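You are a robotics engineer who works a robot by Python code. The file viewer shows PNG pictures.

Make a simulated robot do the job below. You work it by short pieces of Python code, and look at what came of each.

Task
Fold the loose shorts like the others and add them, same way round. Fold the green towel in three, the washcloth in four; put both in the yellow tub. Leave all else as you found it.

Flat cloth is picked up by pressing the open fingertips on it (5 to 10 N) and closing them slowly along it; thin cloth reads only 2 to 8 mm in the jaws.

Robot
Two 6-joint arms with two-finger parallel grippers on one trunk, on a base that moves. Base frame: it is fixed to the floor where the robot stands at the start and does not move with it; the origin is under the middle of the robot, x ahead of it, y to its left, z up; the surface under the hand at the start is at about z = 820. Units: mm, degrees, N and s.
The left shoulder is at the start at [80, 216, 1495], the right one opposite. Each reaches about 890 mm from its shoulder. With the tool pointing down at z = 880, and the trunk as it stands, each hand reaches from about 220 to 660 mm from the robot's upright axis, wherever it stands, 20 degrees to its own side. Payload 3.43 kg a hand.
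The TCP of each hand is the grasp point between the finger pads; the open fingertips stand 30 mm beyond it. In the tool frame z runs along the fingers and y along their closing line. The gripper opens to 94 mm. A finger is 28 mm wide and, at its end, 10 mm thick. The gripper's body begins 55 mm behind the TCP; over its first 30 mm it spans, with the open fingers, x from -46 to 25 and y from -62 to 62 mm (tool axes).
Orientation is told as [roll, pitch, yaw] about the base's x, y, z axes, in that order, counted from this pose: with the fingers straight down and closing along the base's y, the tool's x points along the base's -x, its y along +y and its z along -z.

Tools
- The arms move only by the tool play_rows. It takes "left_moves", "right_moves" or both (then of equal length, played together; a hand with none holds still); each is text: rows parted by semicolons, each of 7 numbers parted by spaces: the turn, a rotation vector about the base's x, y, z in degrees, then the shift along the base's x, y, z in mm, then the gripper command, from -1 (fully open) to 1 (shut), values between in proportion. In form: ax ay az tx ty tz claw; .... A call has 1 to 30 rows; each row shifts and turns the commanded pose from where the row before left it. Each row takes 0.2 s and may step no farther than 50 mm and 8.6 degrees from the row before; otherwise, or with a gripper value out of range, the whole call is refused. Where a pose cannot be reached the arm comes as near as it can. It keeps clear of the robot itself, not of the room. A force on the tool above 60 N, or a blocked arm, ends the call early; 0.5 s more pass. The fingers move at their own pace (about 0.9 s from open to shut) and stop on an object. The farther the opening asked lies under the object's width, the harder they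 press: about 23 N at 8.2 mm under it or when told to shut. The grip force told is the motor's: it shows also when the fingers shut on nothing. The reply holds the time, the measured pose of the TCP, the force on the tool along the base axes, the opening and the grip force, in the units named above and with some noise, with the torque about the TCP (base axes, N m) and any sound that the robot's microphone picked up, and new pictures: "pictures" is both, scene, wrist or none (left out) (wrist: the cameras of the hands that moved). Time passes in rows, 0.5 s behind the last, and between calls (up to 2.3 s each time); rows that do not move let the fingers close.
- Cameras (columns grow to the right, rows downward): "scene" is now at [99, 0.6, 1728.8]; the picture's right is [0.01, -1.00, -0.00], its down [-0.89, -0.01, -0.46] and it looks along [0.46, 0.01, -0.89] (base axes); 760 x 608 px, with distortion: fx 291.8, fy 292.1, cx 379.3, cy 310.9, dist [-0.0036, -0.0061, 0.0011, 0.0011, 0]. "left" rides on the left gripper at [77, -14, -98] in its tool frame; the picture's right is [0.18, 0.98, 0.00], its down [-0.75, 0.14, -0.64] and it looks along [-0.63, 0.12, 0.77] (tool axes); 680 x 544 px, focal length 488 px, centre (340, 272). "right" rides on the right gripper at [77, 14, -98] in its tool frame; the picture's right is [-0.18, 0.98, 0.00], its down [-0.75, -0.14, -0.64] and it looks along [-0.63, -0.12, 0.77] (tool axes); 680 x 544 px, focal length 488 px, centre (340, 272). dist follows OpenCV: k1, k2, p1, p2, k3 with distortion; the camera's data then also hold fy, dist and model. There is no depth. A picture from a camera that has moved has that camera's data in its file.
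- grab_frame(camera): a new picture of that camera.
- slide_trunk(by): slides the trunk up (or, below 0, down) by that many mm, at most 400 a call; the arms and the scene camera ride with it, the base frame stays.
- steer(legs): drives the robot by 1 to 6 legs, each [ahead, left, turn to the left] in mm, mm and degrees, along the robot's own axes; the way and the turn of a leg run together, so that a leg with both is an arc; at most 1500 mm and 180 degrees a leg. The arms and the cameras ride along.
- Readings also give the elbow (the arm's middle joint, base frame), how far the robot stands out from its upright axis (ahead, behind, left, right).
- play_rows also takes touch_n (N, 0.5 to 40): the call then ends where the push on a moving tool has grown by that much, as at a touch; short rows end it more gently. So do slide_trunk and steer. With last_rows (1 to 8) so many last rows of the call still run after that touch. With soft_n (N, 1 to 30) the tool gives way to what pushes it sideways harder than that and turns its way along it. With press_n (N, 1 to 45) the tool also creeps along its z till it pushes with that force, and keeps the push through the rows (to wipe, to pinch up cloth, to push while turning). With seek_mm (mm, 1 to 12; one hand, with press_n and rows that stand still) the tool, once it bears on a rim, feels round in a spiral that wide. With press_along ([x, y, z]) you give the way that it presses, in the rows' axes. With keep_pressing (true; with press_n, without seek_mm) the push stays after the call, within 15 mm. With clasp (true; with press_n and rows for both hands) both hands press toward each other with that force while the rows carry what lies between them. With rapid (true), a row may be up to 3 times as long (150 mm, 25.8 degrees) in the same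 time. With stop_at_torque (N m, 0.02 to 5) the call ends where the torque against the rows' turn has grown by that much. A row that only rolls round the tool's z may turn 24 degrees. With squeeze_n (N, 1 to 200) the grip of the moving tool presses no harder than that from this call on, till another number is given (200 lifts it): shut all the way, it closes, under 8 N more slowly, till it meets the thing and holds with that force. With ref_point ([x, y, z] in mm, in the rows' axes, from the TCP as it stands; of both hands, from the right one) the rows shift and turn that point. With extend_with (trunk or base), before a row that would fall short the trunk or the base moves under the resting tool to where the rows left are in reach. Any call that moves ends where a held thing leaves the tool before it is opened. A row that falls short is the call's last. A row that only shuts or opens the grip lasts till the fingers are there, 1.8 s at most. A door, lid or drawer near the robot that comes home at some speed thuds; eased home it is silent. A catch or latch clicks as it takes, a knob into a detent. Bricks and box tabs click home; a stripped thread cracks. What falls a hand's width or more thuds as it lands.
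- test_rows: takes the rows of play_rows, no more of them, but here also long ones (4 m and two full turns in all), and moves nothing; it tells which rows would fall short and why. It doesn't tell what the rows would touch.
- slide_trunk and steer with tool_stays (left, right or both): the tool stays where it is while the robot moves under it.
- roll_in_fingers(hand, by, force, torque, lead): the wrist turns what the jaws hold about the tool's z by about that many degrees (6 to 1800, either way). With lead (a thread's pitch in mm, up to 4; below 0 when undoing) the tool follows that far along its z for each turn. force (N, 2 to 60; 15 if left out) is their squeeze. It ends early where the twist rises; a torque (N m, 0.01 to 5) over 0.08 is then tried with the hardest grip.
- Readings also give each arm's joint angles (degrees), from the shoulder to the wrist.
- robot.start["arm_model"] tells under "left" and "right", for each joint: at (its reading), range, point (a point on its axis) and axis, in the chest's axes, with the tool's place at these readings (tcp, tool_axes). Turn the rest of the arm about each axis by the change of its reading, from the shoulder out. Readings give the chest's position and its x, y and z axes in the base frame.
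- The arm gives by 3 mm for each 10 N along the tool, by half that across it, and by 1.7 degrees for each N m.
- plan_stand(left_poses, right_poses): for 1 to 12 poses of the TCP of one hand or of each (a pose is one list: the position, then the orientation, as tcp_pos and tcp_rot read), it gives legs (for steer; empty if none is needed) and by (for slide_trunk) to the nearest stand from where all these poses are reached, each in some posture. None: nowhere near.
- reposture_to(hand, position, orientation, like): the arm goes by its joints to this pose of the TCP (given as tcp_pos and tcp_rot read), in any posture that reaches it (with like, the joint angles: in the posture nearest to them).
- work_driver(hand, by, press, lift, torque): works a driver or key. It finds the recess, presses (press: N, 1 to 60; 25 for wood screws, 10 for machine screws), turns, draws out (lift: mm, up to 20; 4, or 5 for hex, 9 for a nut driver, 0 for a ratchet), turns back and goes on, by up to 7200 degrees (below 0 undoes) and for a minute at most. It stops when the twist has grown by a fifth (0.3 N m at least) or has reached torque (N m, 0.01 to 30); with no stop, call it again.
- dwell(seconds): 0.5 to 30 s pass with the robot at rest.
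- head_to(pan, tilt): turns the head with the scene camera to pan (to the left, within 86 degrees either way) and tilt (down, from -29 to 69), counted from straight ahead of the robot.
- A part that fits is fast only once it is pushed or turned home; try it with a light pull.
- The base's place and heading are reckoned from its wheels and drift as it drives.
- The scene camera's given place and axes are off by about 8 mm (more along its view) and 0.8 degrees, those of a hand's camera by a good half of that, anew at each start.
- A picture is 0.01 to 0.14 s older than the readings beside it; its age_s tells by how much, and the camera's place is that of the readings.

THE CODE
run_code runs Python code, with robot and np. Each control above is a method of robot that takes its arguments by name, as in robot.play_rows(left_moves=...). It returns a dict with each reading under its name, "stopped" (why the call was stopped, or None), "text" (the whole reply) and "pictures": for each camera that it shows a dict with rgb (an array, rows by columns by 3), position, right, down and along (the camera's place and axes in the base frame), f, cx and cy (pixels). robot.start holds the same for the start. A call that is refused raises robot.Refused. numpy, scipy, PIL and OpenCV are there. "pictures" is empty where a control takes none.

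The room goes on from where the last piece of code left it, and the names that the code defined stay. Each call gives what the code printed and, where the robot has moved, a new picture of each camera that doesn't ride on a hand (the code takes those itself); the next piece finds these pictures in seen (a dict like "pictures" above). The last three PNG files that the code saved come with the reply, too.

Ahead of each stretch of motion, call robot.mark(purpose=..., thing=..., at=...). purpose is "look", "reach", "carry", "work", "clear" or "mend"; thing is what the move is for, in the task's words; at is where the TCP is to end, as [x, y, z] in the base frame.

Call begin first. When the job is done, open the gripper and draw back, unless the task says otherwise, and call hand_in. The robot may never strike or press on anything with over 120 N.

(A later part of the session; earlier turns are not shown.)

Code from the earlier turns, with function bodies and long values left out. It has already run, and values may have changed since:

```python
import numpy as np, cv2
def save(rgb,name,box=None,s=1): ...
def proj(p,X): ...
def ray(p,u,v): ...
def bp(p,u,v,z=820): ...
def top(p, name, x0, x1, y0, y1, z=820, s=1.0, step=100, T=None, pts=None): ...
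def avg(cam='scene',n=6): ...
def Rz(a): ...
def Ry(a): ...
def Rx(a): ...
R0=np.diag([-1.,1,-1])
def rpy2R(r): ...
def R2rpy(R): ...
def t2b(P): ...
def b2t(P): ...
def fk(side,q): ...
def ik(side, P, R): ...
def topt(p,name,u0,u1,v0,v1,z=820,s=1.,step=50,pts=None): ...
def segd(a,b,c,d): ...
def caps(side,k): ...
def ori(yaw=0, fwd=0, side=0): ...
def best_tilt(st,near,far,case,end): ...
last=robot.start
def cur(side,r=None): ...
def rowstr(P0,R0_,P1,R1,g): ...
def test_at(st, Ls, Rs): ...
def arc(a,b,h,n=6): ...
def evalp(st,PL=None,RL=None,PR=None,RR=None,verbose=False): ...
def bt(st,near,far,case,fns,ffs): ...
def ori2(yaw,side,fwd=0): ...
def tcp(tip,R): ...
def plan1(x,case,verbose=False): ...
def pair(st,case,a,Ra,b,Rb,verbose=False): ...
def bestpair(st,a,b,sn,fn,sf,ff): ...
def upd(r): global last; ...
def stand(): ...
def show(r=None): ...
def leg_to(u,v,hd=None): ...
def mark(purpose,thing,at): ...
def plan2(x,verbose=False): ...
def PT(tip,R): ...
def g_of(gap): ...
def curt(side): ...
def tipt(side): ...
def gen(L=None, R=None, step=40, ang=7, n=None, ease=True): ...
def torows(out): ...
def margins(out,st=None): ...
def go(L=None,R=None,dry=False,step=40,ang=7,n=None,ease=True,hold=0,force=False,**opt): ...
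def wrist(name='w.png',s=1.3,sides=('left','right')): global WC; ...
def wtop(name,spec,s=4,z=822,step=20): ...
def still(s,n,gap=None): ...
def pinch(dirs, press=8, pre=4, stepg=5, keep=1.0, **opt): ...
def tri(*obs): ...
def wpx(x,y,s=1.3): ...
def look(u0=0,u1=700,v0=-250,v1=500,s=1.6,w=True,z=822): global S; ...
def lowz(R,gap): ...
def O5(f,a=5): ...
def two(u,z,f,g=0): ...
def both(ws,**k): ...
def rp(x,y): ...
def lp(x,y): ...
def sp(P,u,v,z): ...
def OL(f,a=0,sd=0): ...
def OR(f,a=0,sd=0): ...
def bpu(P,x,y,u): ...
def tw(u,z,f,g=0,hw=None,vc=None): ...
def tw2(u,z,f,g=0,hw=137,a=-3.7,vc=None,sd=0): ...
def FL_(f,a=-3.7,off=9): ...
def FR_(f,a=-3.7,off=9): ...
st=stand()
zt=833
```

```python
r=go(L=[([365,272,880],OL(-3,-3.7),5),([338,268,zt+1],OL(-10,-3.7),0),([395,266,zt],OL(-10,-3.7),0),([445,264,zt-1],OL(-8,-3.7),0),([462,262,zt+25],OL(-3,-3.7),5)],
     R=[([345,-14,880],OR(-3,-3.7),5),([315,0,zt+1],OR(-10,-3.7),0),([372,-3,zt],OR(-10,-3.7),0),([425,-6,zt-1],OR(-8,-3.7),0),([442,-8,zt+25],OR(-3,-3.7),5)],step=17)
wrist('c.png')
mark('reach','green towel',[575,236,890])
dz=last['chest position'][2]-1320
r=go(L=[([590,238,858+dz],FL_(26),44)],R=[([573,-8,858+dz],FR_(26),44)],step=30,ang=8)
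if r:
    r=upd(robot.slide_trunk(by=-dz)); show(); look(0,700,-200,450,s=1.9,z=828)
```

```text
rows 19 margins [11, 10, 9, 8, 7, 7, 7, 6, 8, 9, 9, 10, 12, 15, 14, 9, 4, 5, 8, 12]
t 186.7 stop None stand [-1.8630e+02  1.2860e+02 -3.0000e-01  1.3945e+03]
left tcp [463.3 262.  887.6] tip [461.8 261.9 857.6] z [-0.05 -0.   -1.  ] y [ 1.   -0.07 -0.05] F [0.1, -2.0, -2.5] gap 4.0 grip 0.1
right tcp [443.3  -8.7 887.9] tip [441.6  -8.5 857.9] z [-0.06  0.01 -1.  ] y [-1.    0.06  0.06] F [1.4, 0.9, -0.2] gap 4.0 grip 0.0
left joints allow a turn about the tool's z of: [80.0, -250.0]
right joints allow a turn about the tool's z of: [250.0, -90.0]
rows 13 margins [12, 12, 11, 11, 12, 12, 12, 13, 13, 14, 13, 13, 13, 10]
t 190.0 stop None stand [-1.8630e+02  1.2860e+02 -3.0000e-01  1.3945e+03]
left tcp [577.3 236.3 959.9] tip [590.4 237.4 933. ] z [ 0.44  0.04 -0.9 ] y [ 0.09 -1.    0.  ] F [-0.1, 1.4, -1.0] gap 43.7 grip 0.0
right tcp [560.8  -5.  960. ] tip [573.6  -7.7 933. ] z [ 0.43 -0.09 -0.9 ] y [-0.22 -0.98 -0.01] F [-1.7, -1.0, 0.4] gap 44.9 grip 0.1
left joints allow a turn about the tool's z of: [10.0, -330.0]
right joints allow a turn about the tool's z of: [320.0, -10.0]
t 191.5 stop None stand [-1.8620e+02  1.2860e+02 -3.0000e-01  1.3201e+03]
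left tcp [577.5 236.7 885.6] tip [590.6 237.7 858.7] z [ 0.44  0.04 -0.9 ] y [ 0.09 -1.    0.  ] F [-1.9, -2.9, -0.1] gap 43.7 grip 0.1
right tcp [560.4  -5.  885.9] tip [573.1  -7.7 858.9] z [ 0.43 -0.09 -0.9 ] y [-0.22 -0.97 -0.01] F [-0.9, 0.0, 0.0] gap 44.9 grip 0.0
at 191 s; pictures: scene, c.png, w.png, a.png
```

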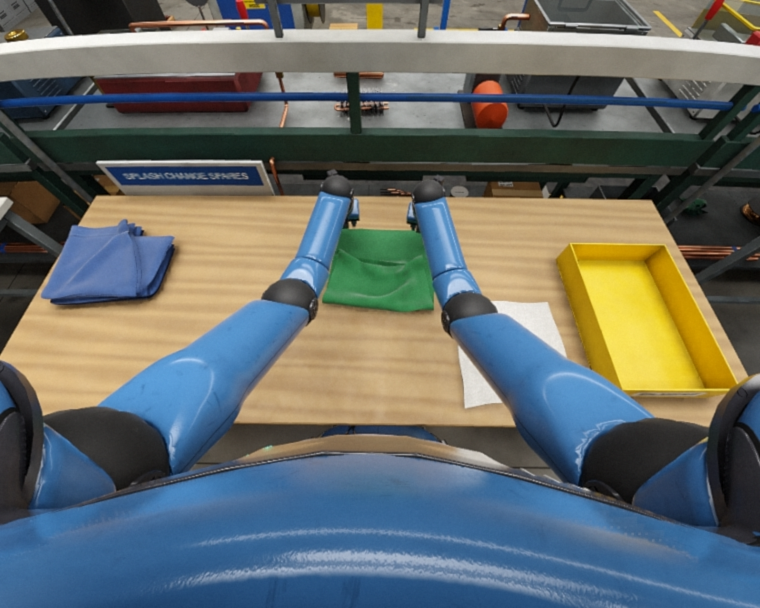

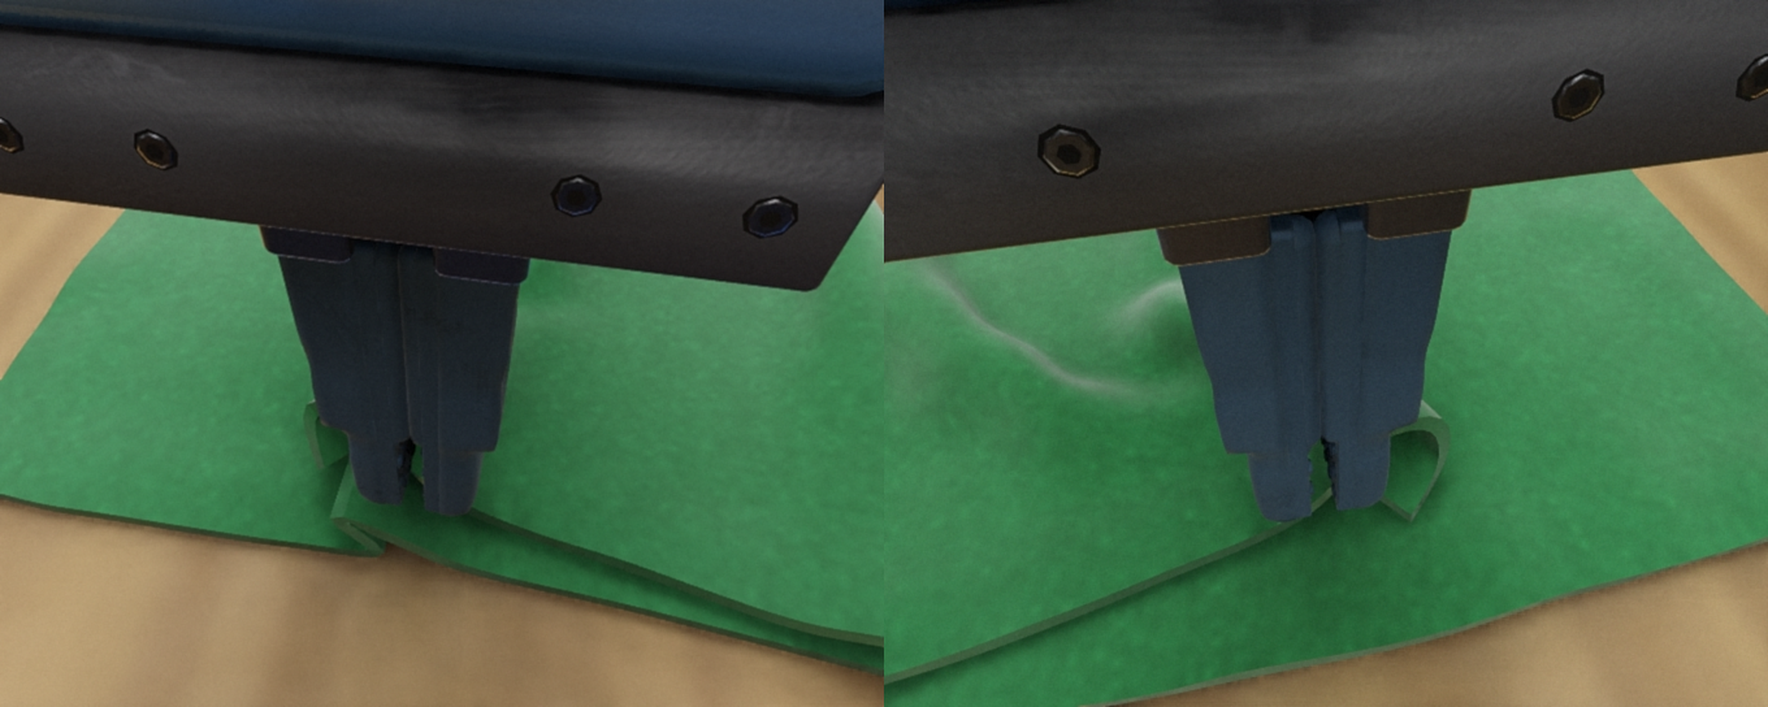

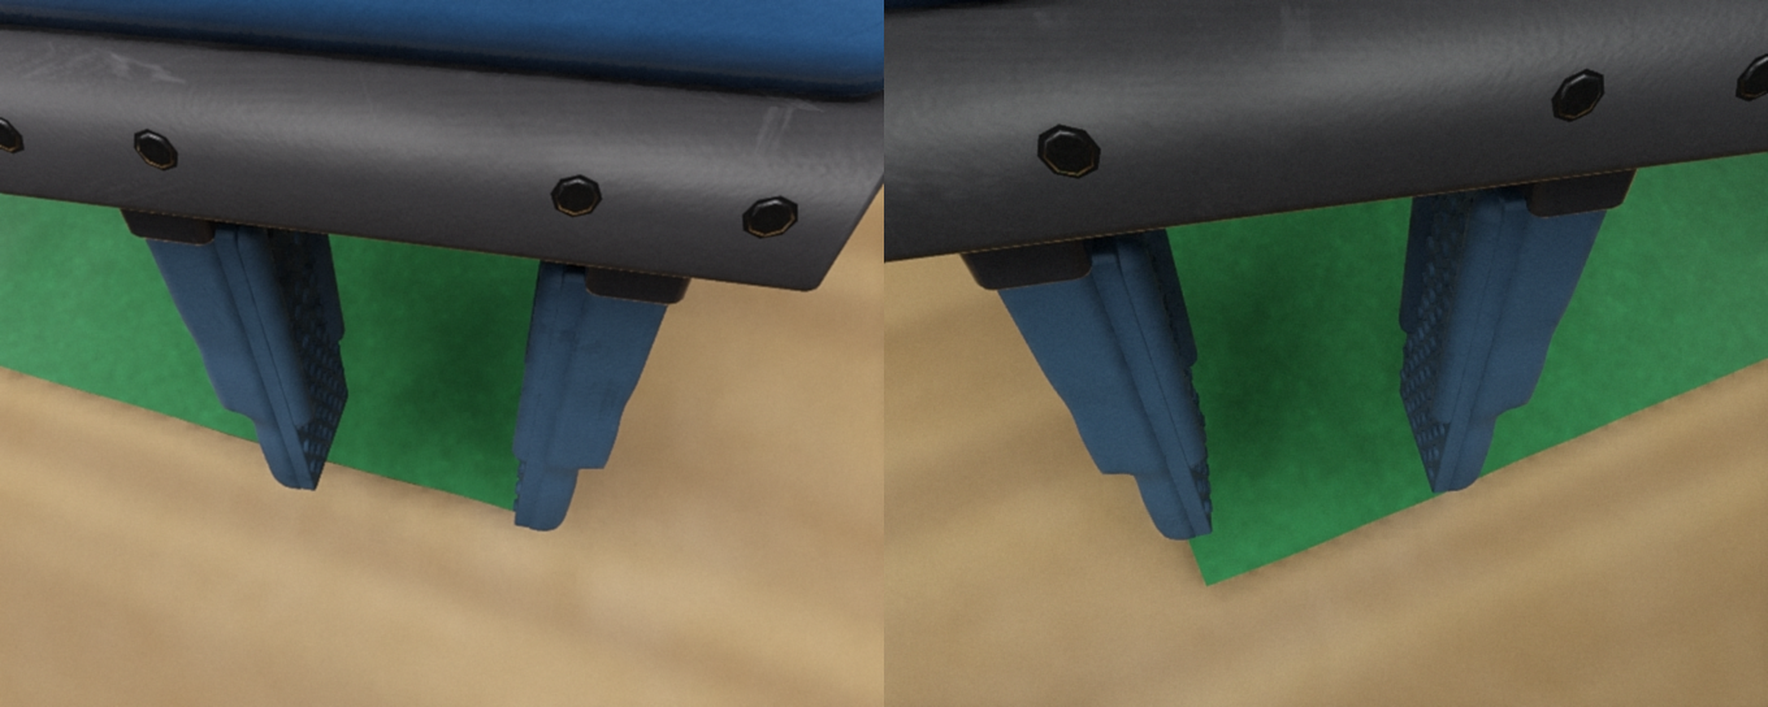

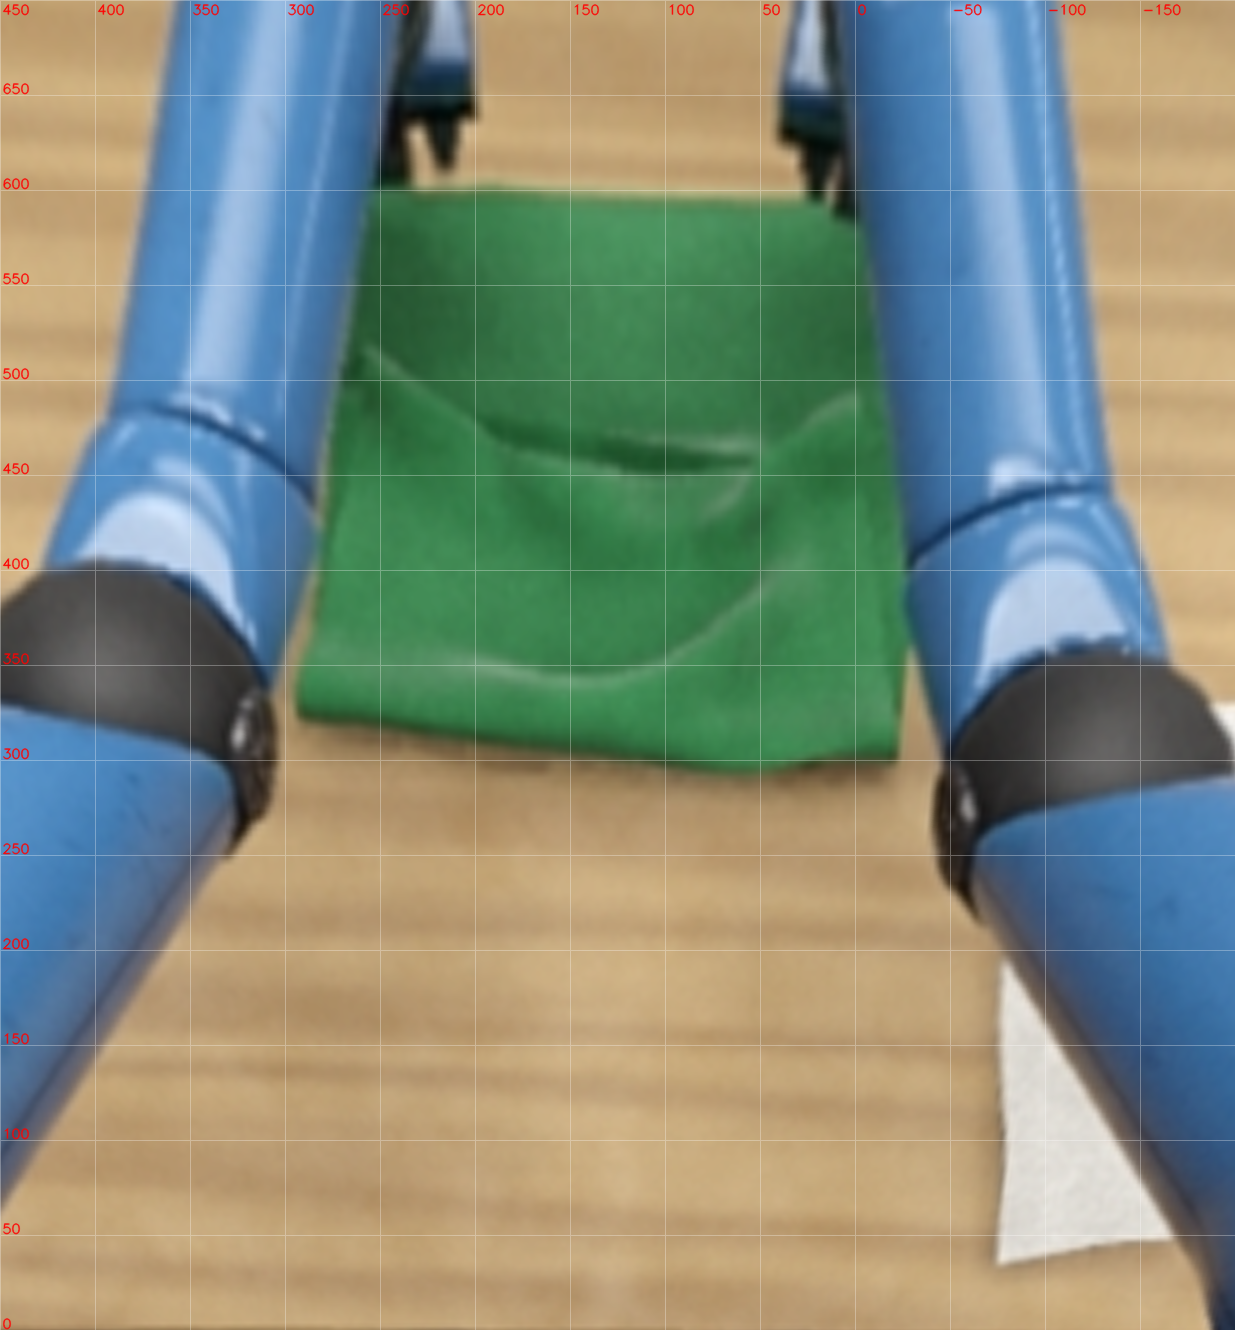

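```python
CAL={'left':np.array([-3.,-3.2,0]),'right':np.array([-2.,-4.5,0])}
_wrist=wrist
def wrist(name='w.png',s=1.3,sides=('left','right')):
    _wrist(name,s,sides)
    for c in sides:
        WC[c]['position']=np.array(WC[c]['position'])+cur(c)[1]@CAL[c]
wrist()
for c,pts in (('left',[(315,490),(516,526)]),('right',[(1211,535),(1435,492)])):
    P,R=cur(c); g=last[c+'_finger_gap']/2
    for sgn in (1,-1):
        q=proj(WC[c],P+R@[14,sgn*g,30])[0]; print(c,((679.5-q[0])*1.3+(884 if c=='right' else 0)).round(),((543.5-q[1])*1.3).round(),pts)
wtop('b.png',dict(left=(590,230,80),right=(585,0,80)),s=5,z=824,step=10)
```

```text
left 315.0 495.0 [(315, 490), (516, 526)]
left 512.0 530.0 [(315, 490), (516, 526)]
right 1213.0 527.0 [(1211, 535), (1435, 492)]
right 1416.0 491.0 [(1211, 535), (1435, 492)]
at 191 s; pictures: w.png, b.png
```

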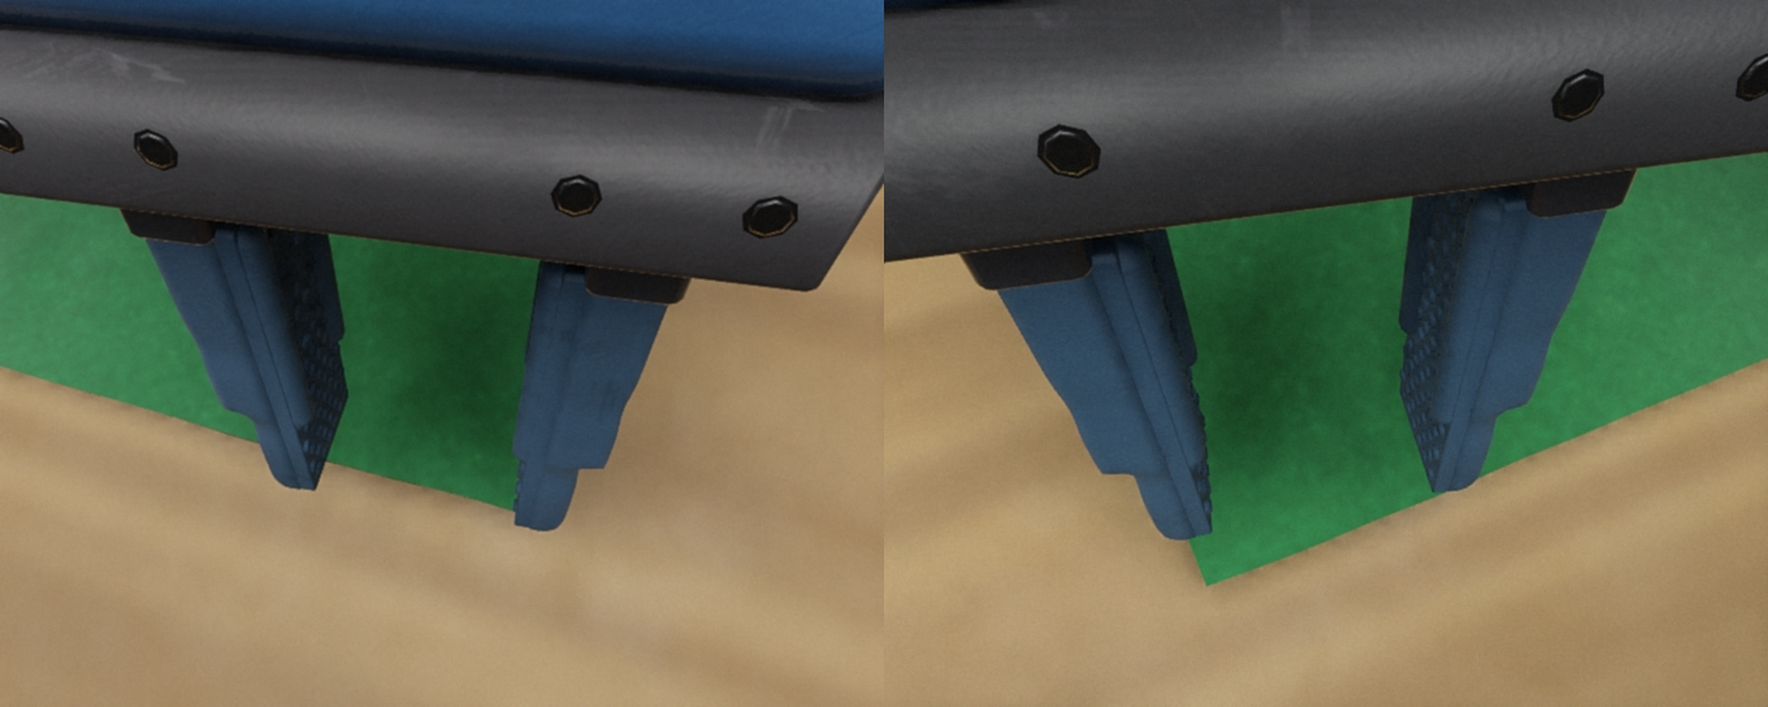

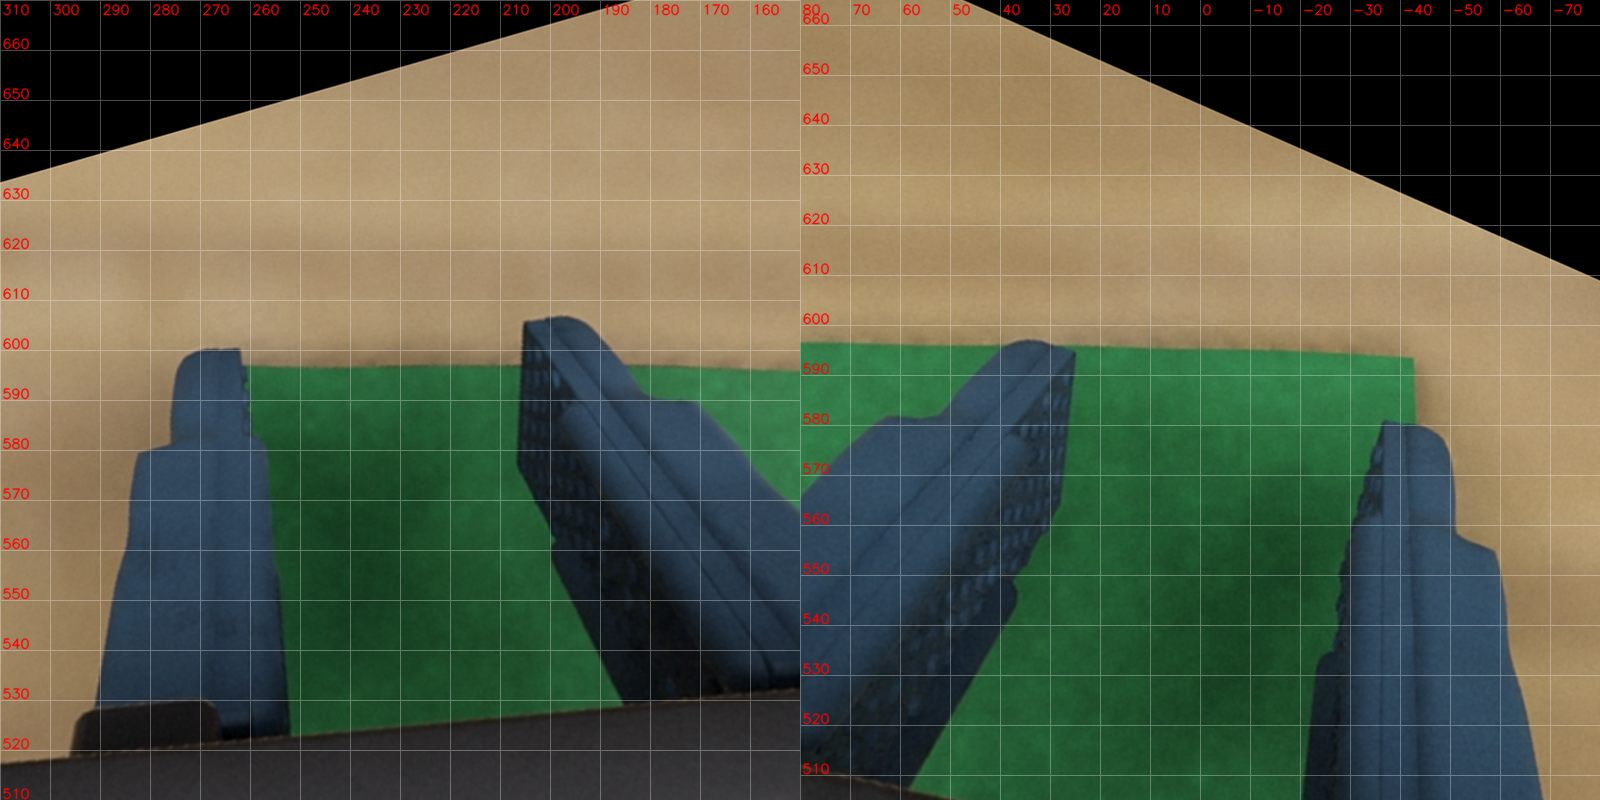

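```python
mark('mend','green towel',[580,235,857])
r=go(L=[([593,246,840],FL_(26,-1),38)],R=[([589,-16,840],FR_(26,-1),38)],step=12)
pinch(dict(left=1,right=-1),press=7,pre=8,stepg=4.5,press_along=[0,0,-1])
wrist()
```

```text
rows 3 margins [10, 11, 11, 9]
t 192.8 stop None stand [-1.8630e+02  1.2860e+02 -3.0000e-01  1.3201e+03]
left tcp [579.4 244.3 866.4] tip [592.5 246.2 839.5] z [ 0.44  0.06 -0.9 ] y [ 0.14 -0.99 -0.  ] F [-1.5, -0.8, 0.9] gap 37.8 grip 0.0
right tcp [576.1 -13.9 865.6] tip [589.2 -16.3 838.7] z [ 0.43 -0.08 -0.9 ] y [-0.17 -0.98  0.  ] F [-0.2, -0.3, 0.7] gap 37.0 grip 0.1
left joints allow a turn about the tool's z of: [10.0, -330.0]
right joints allow a turn about the tool's z of: [330.0, -10.0]
t 196.6 stop None stand [-1.8630e+02  1.2860e+02 -3.0000e-01  1.3202e+03]
left tcp [581.7 228.2 856.5] tip [594.8 230.1 829.6] z [ 0.44  0.06 -0.9 ] y [ 0.14 -0.99 -0.  ] F [-0.6, 2.1, 6.2] gap 5.7 grip 4.5
right tcp [578.1   2.  856.4] tip [ 5.912e+02 -4.000e-01  8.295e+02] z [ 0.44 -0.08 -0.9 ] y [-0.17 -0.98  0.  ] F [-2.8, -1.3, 8.4] gap 4.0 grip 23.0
left joints allow a turn about the tool's z of: [10.0, -320.0]
right joints allow a turn about the tool's z of: [330.0, -10.0]
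at 197 s; pictures: scene, w.png
```

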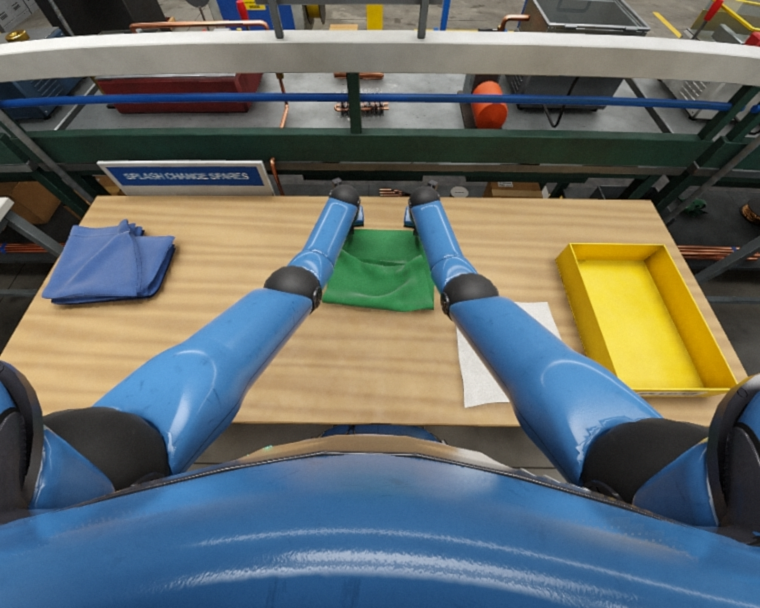

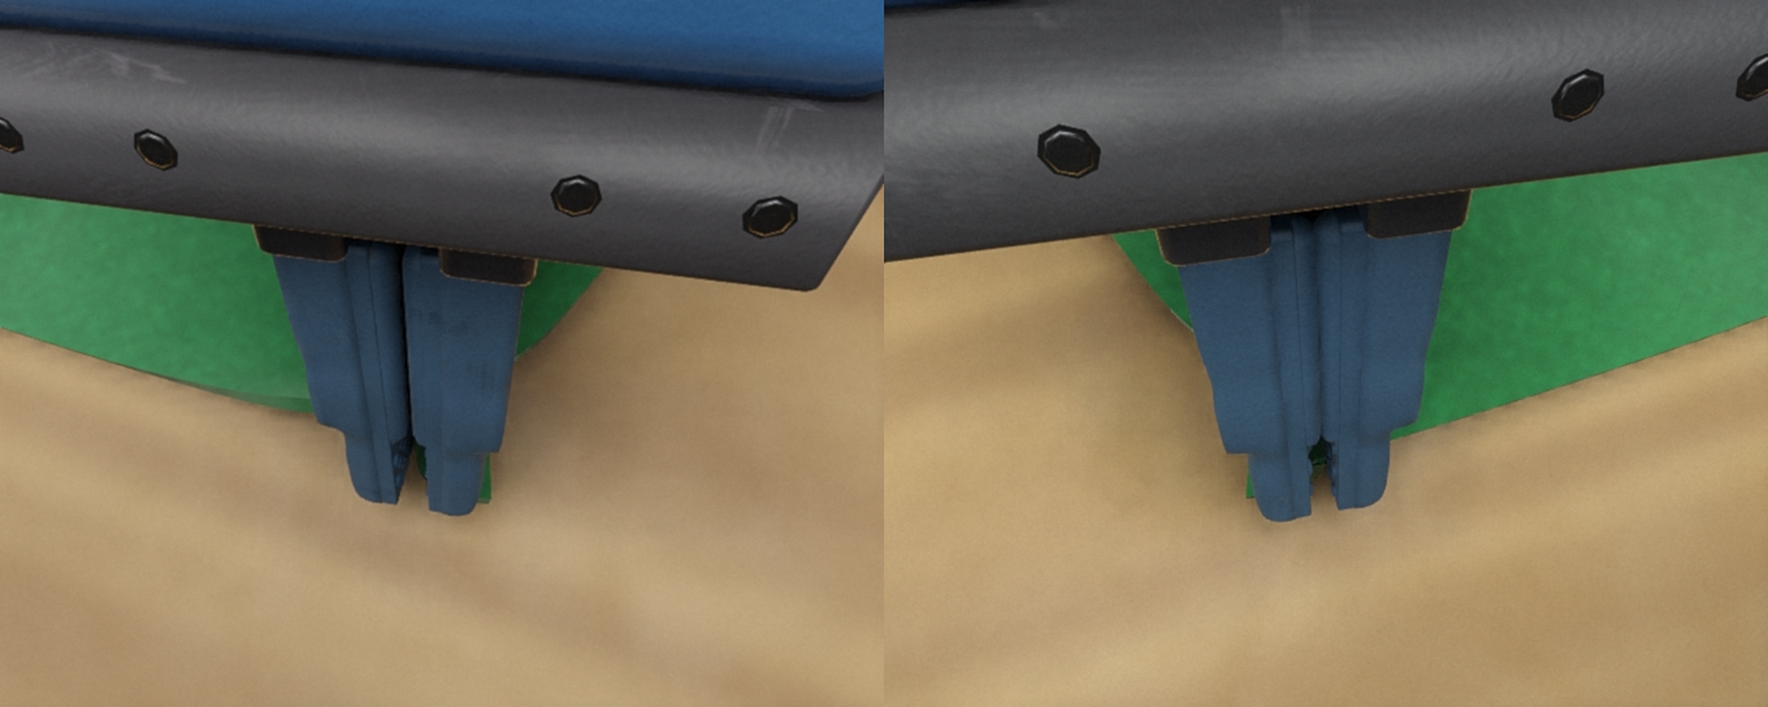

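```python
def tf(u,z,f,g=0,hw=115.5,a=0,vc=115):
    d=np.array([-np.sin(np.radians(a)),np.cos(np.radians(a)),0])*hw; c=np.array([u,vc,z])
    return (c+d,FL_(f,a),g),(c-d,FR_(f,a),g)
mark('mend','green towel',[545,230,1375])
r=both([tf(592,850,26,a=-1),tf(585,960,28,a=-.5)],step=16)
wrist('c.png')
if last['left_finger_gap']>2 and last['right_finger_gap']>2:
    r=upd(robot.slide_trunk(by=85))
    r=both([tf(572,1200,40),tf(565,1355,55)],step=28)
    wrist(); S=avg('scene',2); save(S['rgb'],'b.png',(230,40,530,330),5)
```

```text
rows 10 margins [5, 7, 9, 11, 11, 11, 11, 11, 11, 11, 11]
t 199.0 stop None stand [-1.8630e+02  1.2860e+02 -3.0000e-01  1.3202e+03]
left tcp [572.4 228.4 981.6] tip [586.1 230.2 955. ] z [ 0.46  0.06 -0.89] y [ 0.15 -0.99  0.01] F [-0.1, -1.8, -2.6] gap 5.5 grip 3.5
right tcp [570.4   1.7 982. ] tip [ 5.842e+02 -6.000e-01  9.555e+02] z [ 0.46 -0.08 -0.88] y [-0.17 -0.99 -0.  ] F [-2.0, 0.2, 0.6] gap 4.0 grip 22.6
left joints allow a turn about the tool's z of: [10.0, -330.0]
right joints allow a turn about the tool's z of: [330.0, -10.0]
rows 13 margins [11, 10, 10, 10, 9, 8, 8, 7, 7, 6, 6, 6, 5, 5]
t 204.6 stop None stand [-1.8630e+02  1.2860e+02 -3.0000e-01  1.4049e+03]
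left tcp [ 540.6  228.2 1373.2] tip [ 565.   230.3 1356. ] z [ 0.82  0.07 -0.57] y [ 0.14 -0.99  0.08] F [-1.3, -1.0, -1.5] gap 5.5 grip 3.8
right tcp [ 541.3    1.5 1372.7] tip [ 5.6570e+02 -6.0000e-01  1.3554e+03] z [ 0.81 -0.07 -0.58] y [-0.14 -0.99 -0.08] F [-2.1, -0.8, -1.5] gap 4.0 grip 22.7
left joints allow a turn about the tool's z of: [0.0, -330.0]
right joints allow a turn about the tool's z of: [340.0, 0.0]
at 208 s; pictures: scene, c.png, w.png, b.png
```

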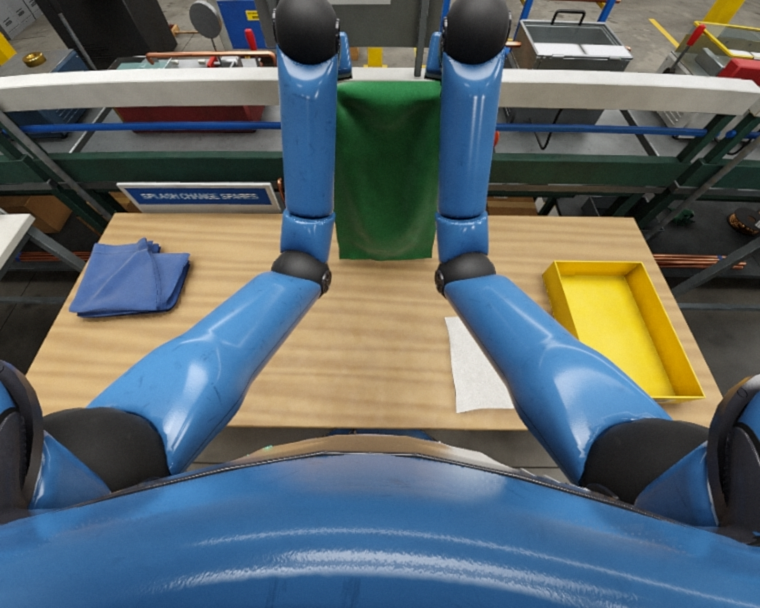

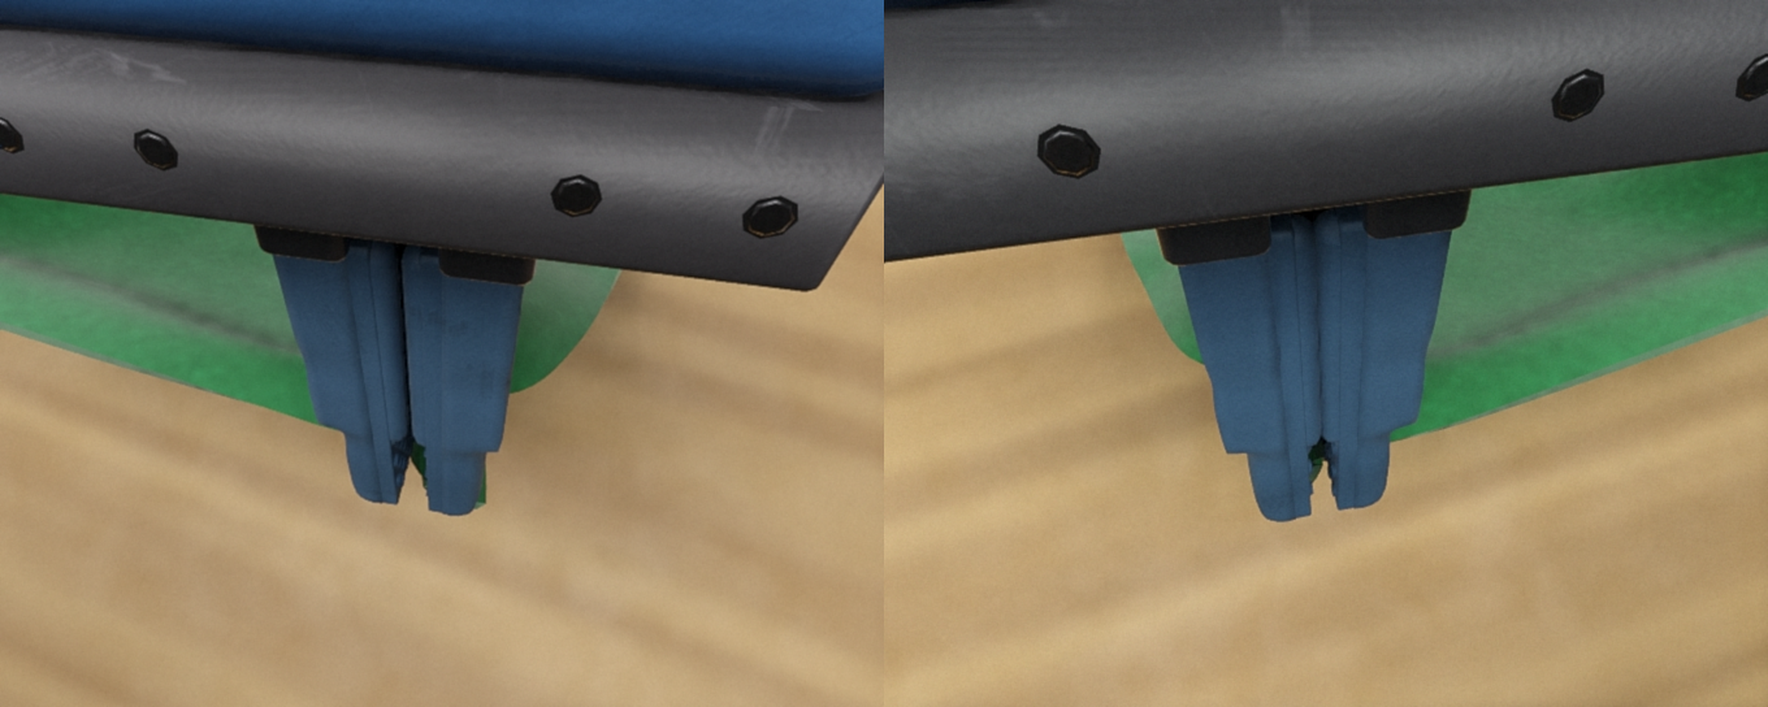

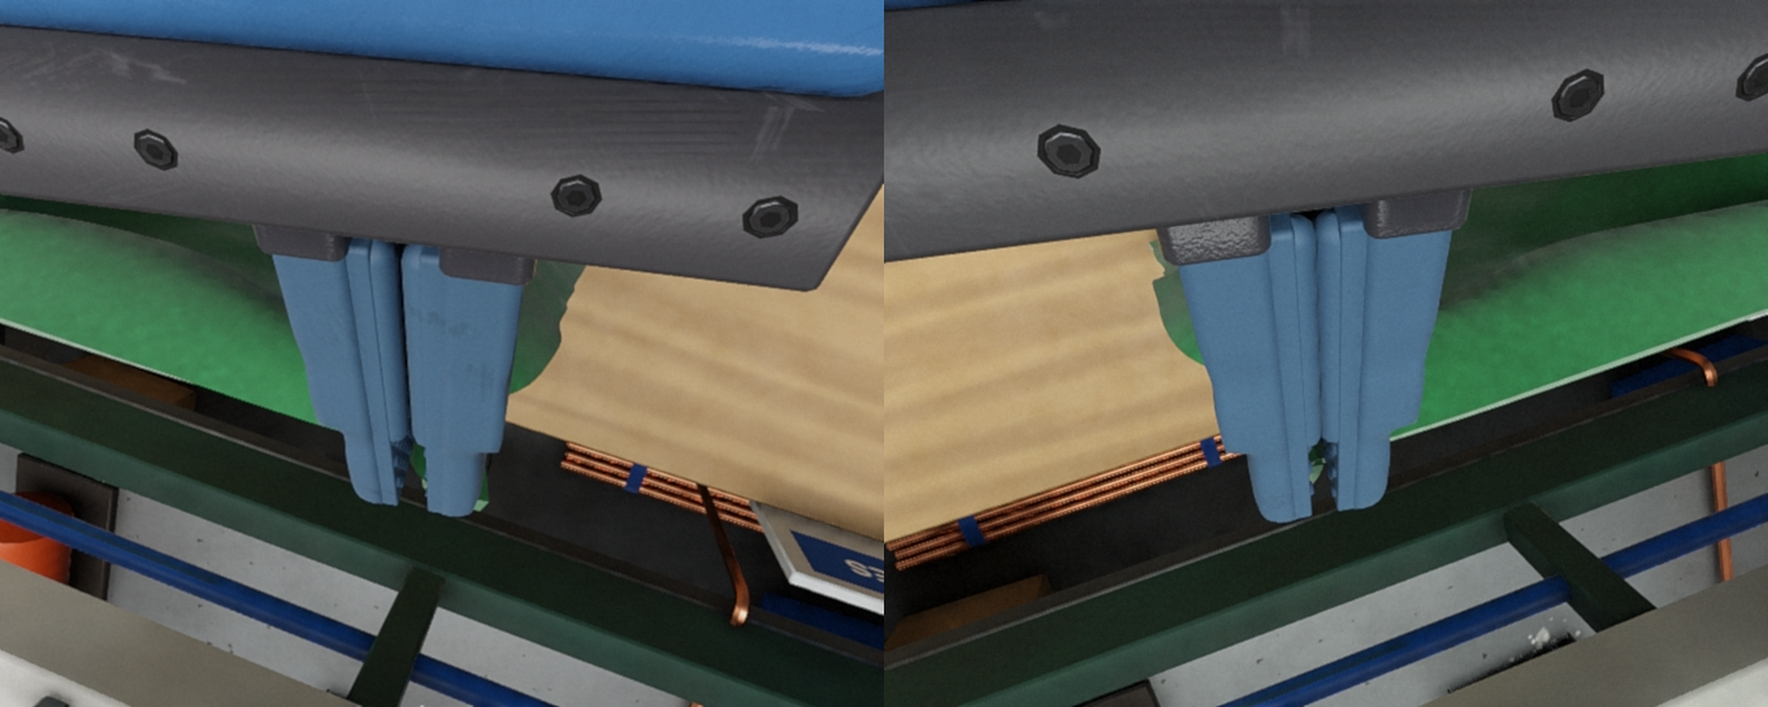

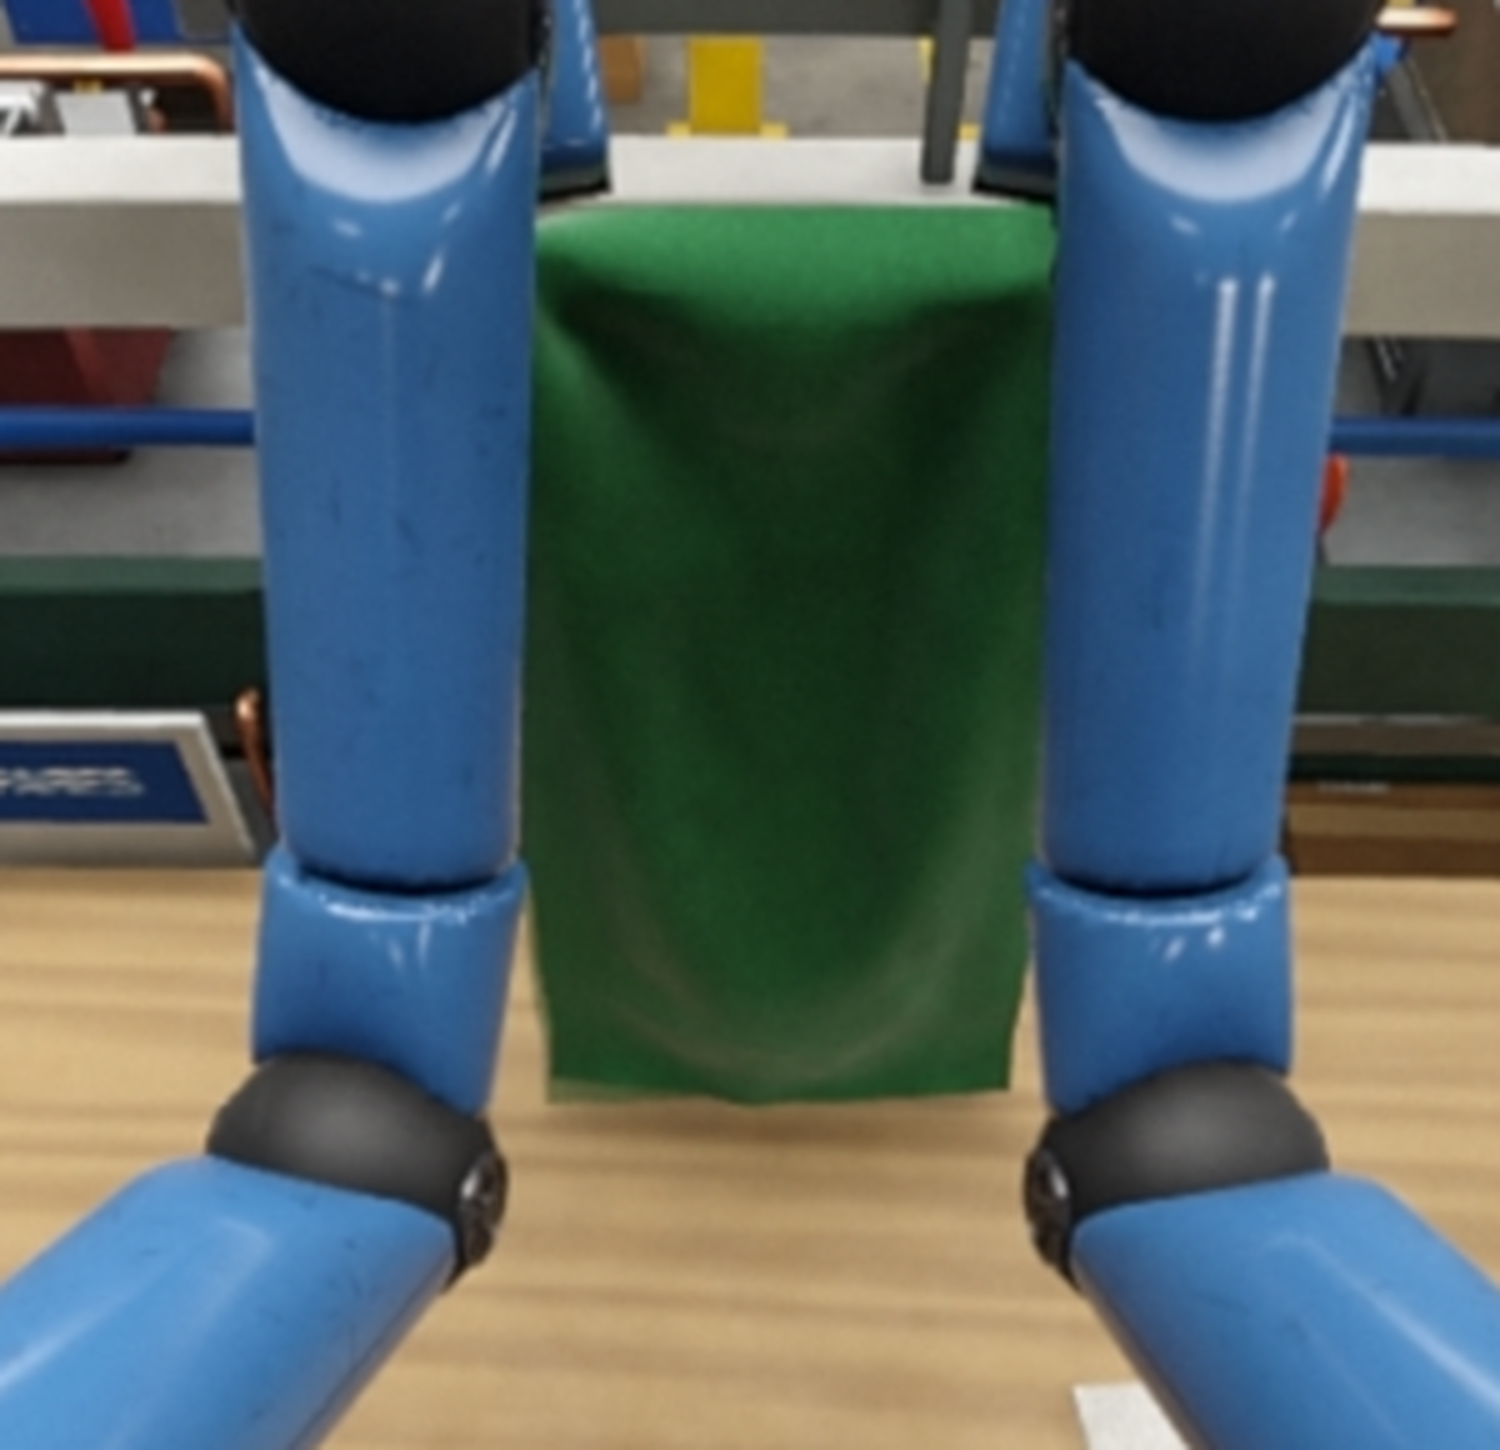

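```python
mark('work','green towel',[148,230,980])
r=both([tf(600,1358,55)],step=14)
r=both([tf(578,1315,54),tf(520,1262,52),tf(350,1112,46),tf(168,955,38)],step=25)
look(0,700,-200,450,s=1.9,z=824)
```

```text
rows 3 margins [5, 5, 6, 6]
t 208.9 stop None stand [-1.8630e+02  1.2860e+02 -3.0000e-01  1.4049e+03]
left tcp [ 576.1  228.8 1375. ] tip [ 600.6  230.7 1357.7] z [ 0.82  0.06 -0.58] y [ 0.13 -0.99  0.08] F [-1.7, -1.2, 0.1] gap 5.5 grip 4.6
right tcp [ 575.5    1.6 1375.8] tip [ 5.9990e+02 -4.0000e-01  1.3585e+03] z [ 0.81 -0.07 -0.58] y [-0.14 -0.99 -0.08] F [-0.7, 0.8, -0.8] gap 4.0 grip 22.9
left joints allow a turn about the tool's z of: [0.0, -330.0]
right joints allow a turn about the tool's z of: [330.0, 0.0]
rows 27 margins [6, 6, 6, 6, 6, 6, 6, 6, 6, 7, 7, 7, 8, 9, 10, 11, 11, 10, 9, 8, 8, 7, 7, 7, 7, 8, 8, 9]
t 215.6 stop None stand [-1.863e+02  1.286e+02 -3.000e-01  1.405e+03]
left tcp [149.1 228.3 978.5] tip [167.4 230.4 954.9] z [ 0.61  0.07 -0.79] y [ 0.15 -0.99  0.03] F [-0.1, -1.9, 0.4] gap 5.5 grip 4.2
right tcp [148.7   1.7 978.8] tip [ 1.671e+02 -4.000e-01  9.552e+02] z [ 0.61 -0.07 -0.79] y [-0.15 -0.99 -0.03] F [-2.0, 1.3, 0.3] gap 4.0 grip 23.0
left joints allow a turn about the tool's z of: [40.0, -300.0]
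right joints allow a turn about the tool's z of: [300.0, -30.0]
at 216 s; pictures: scene, w.png, a.png
```

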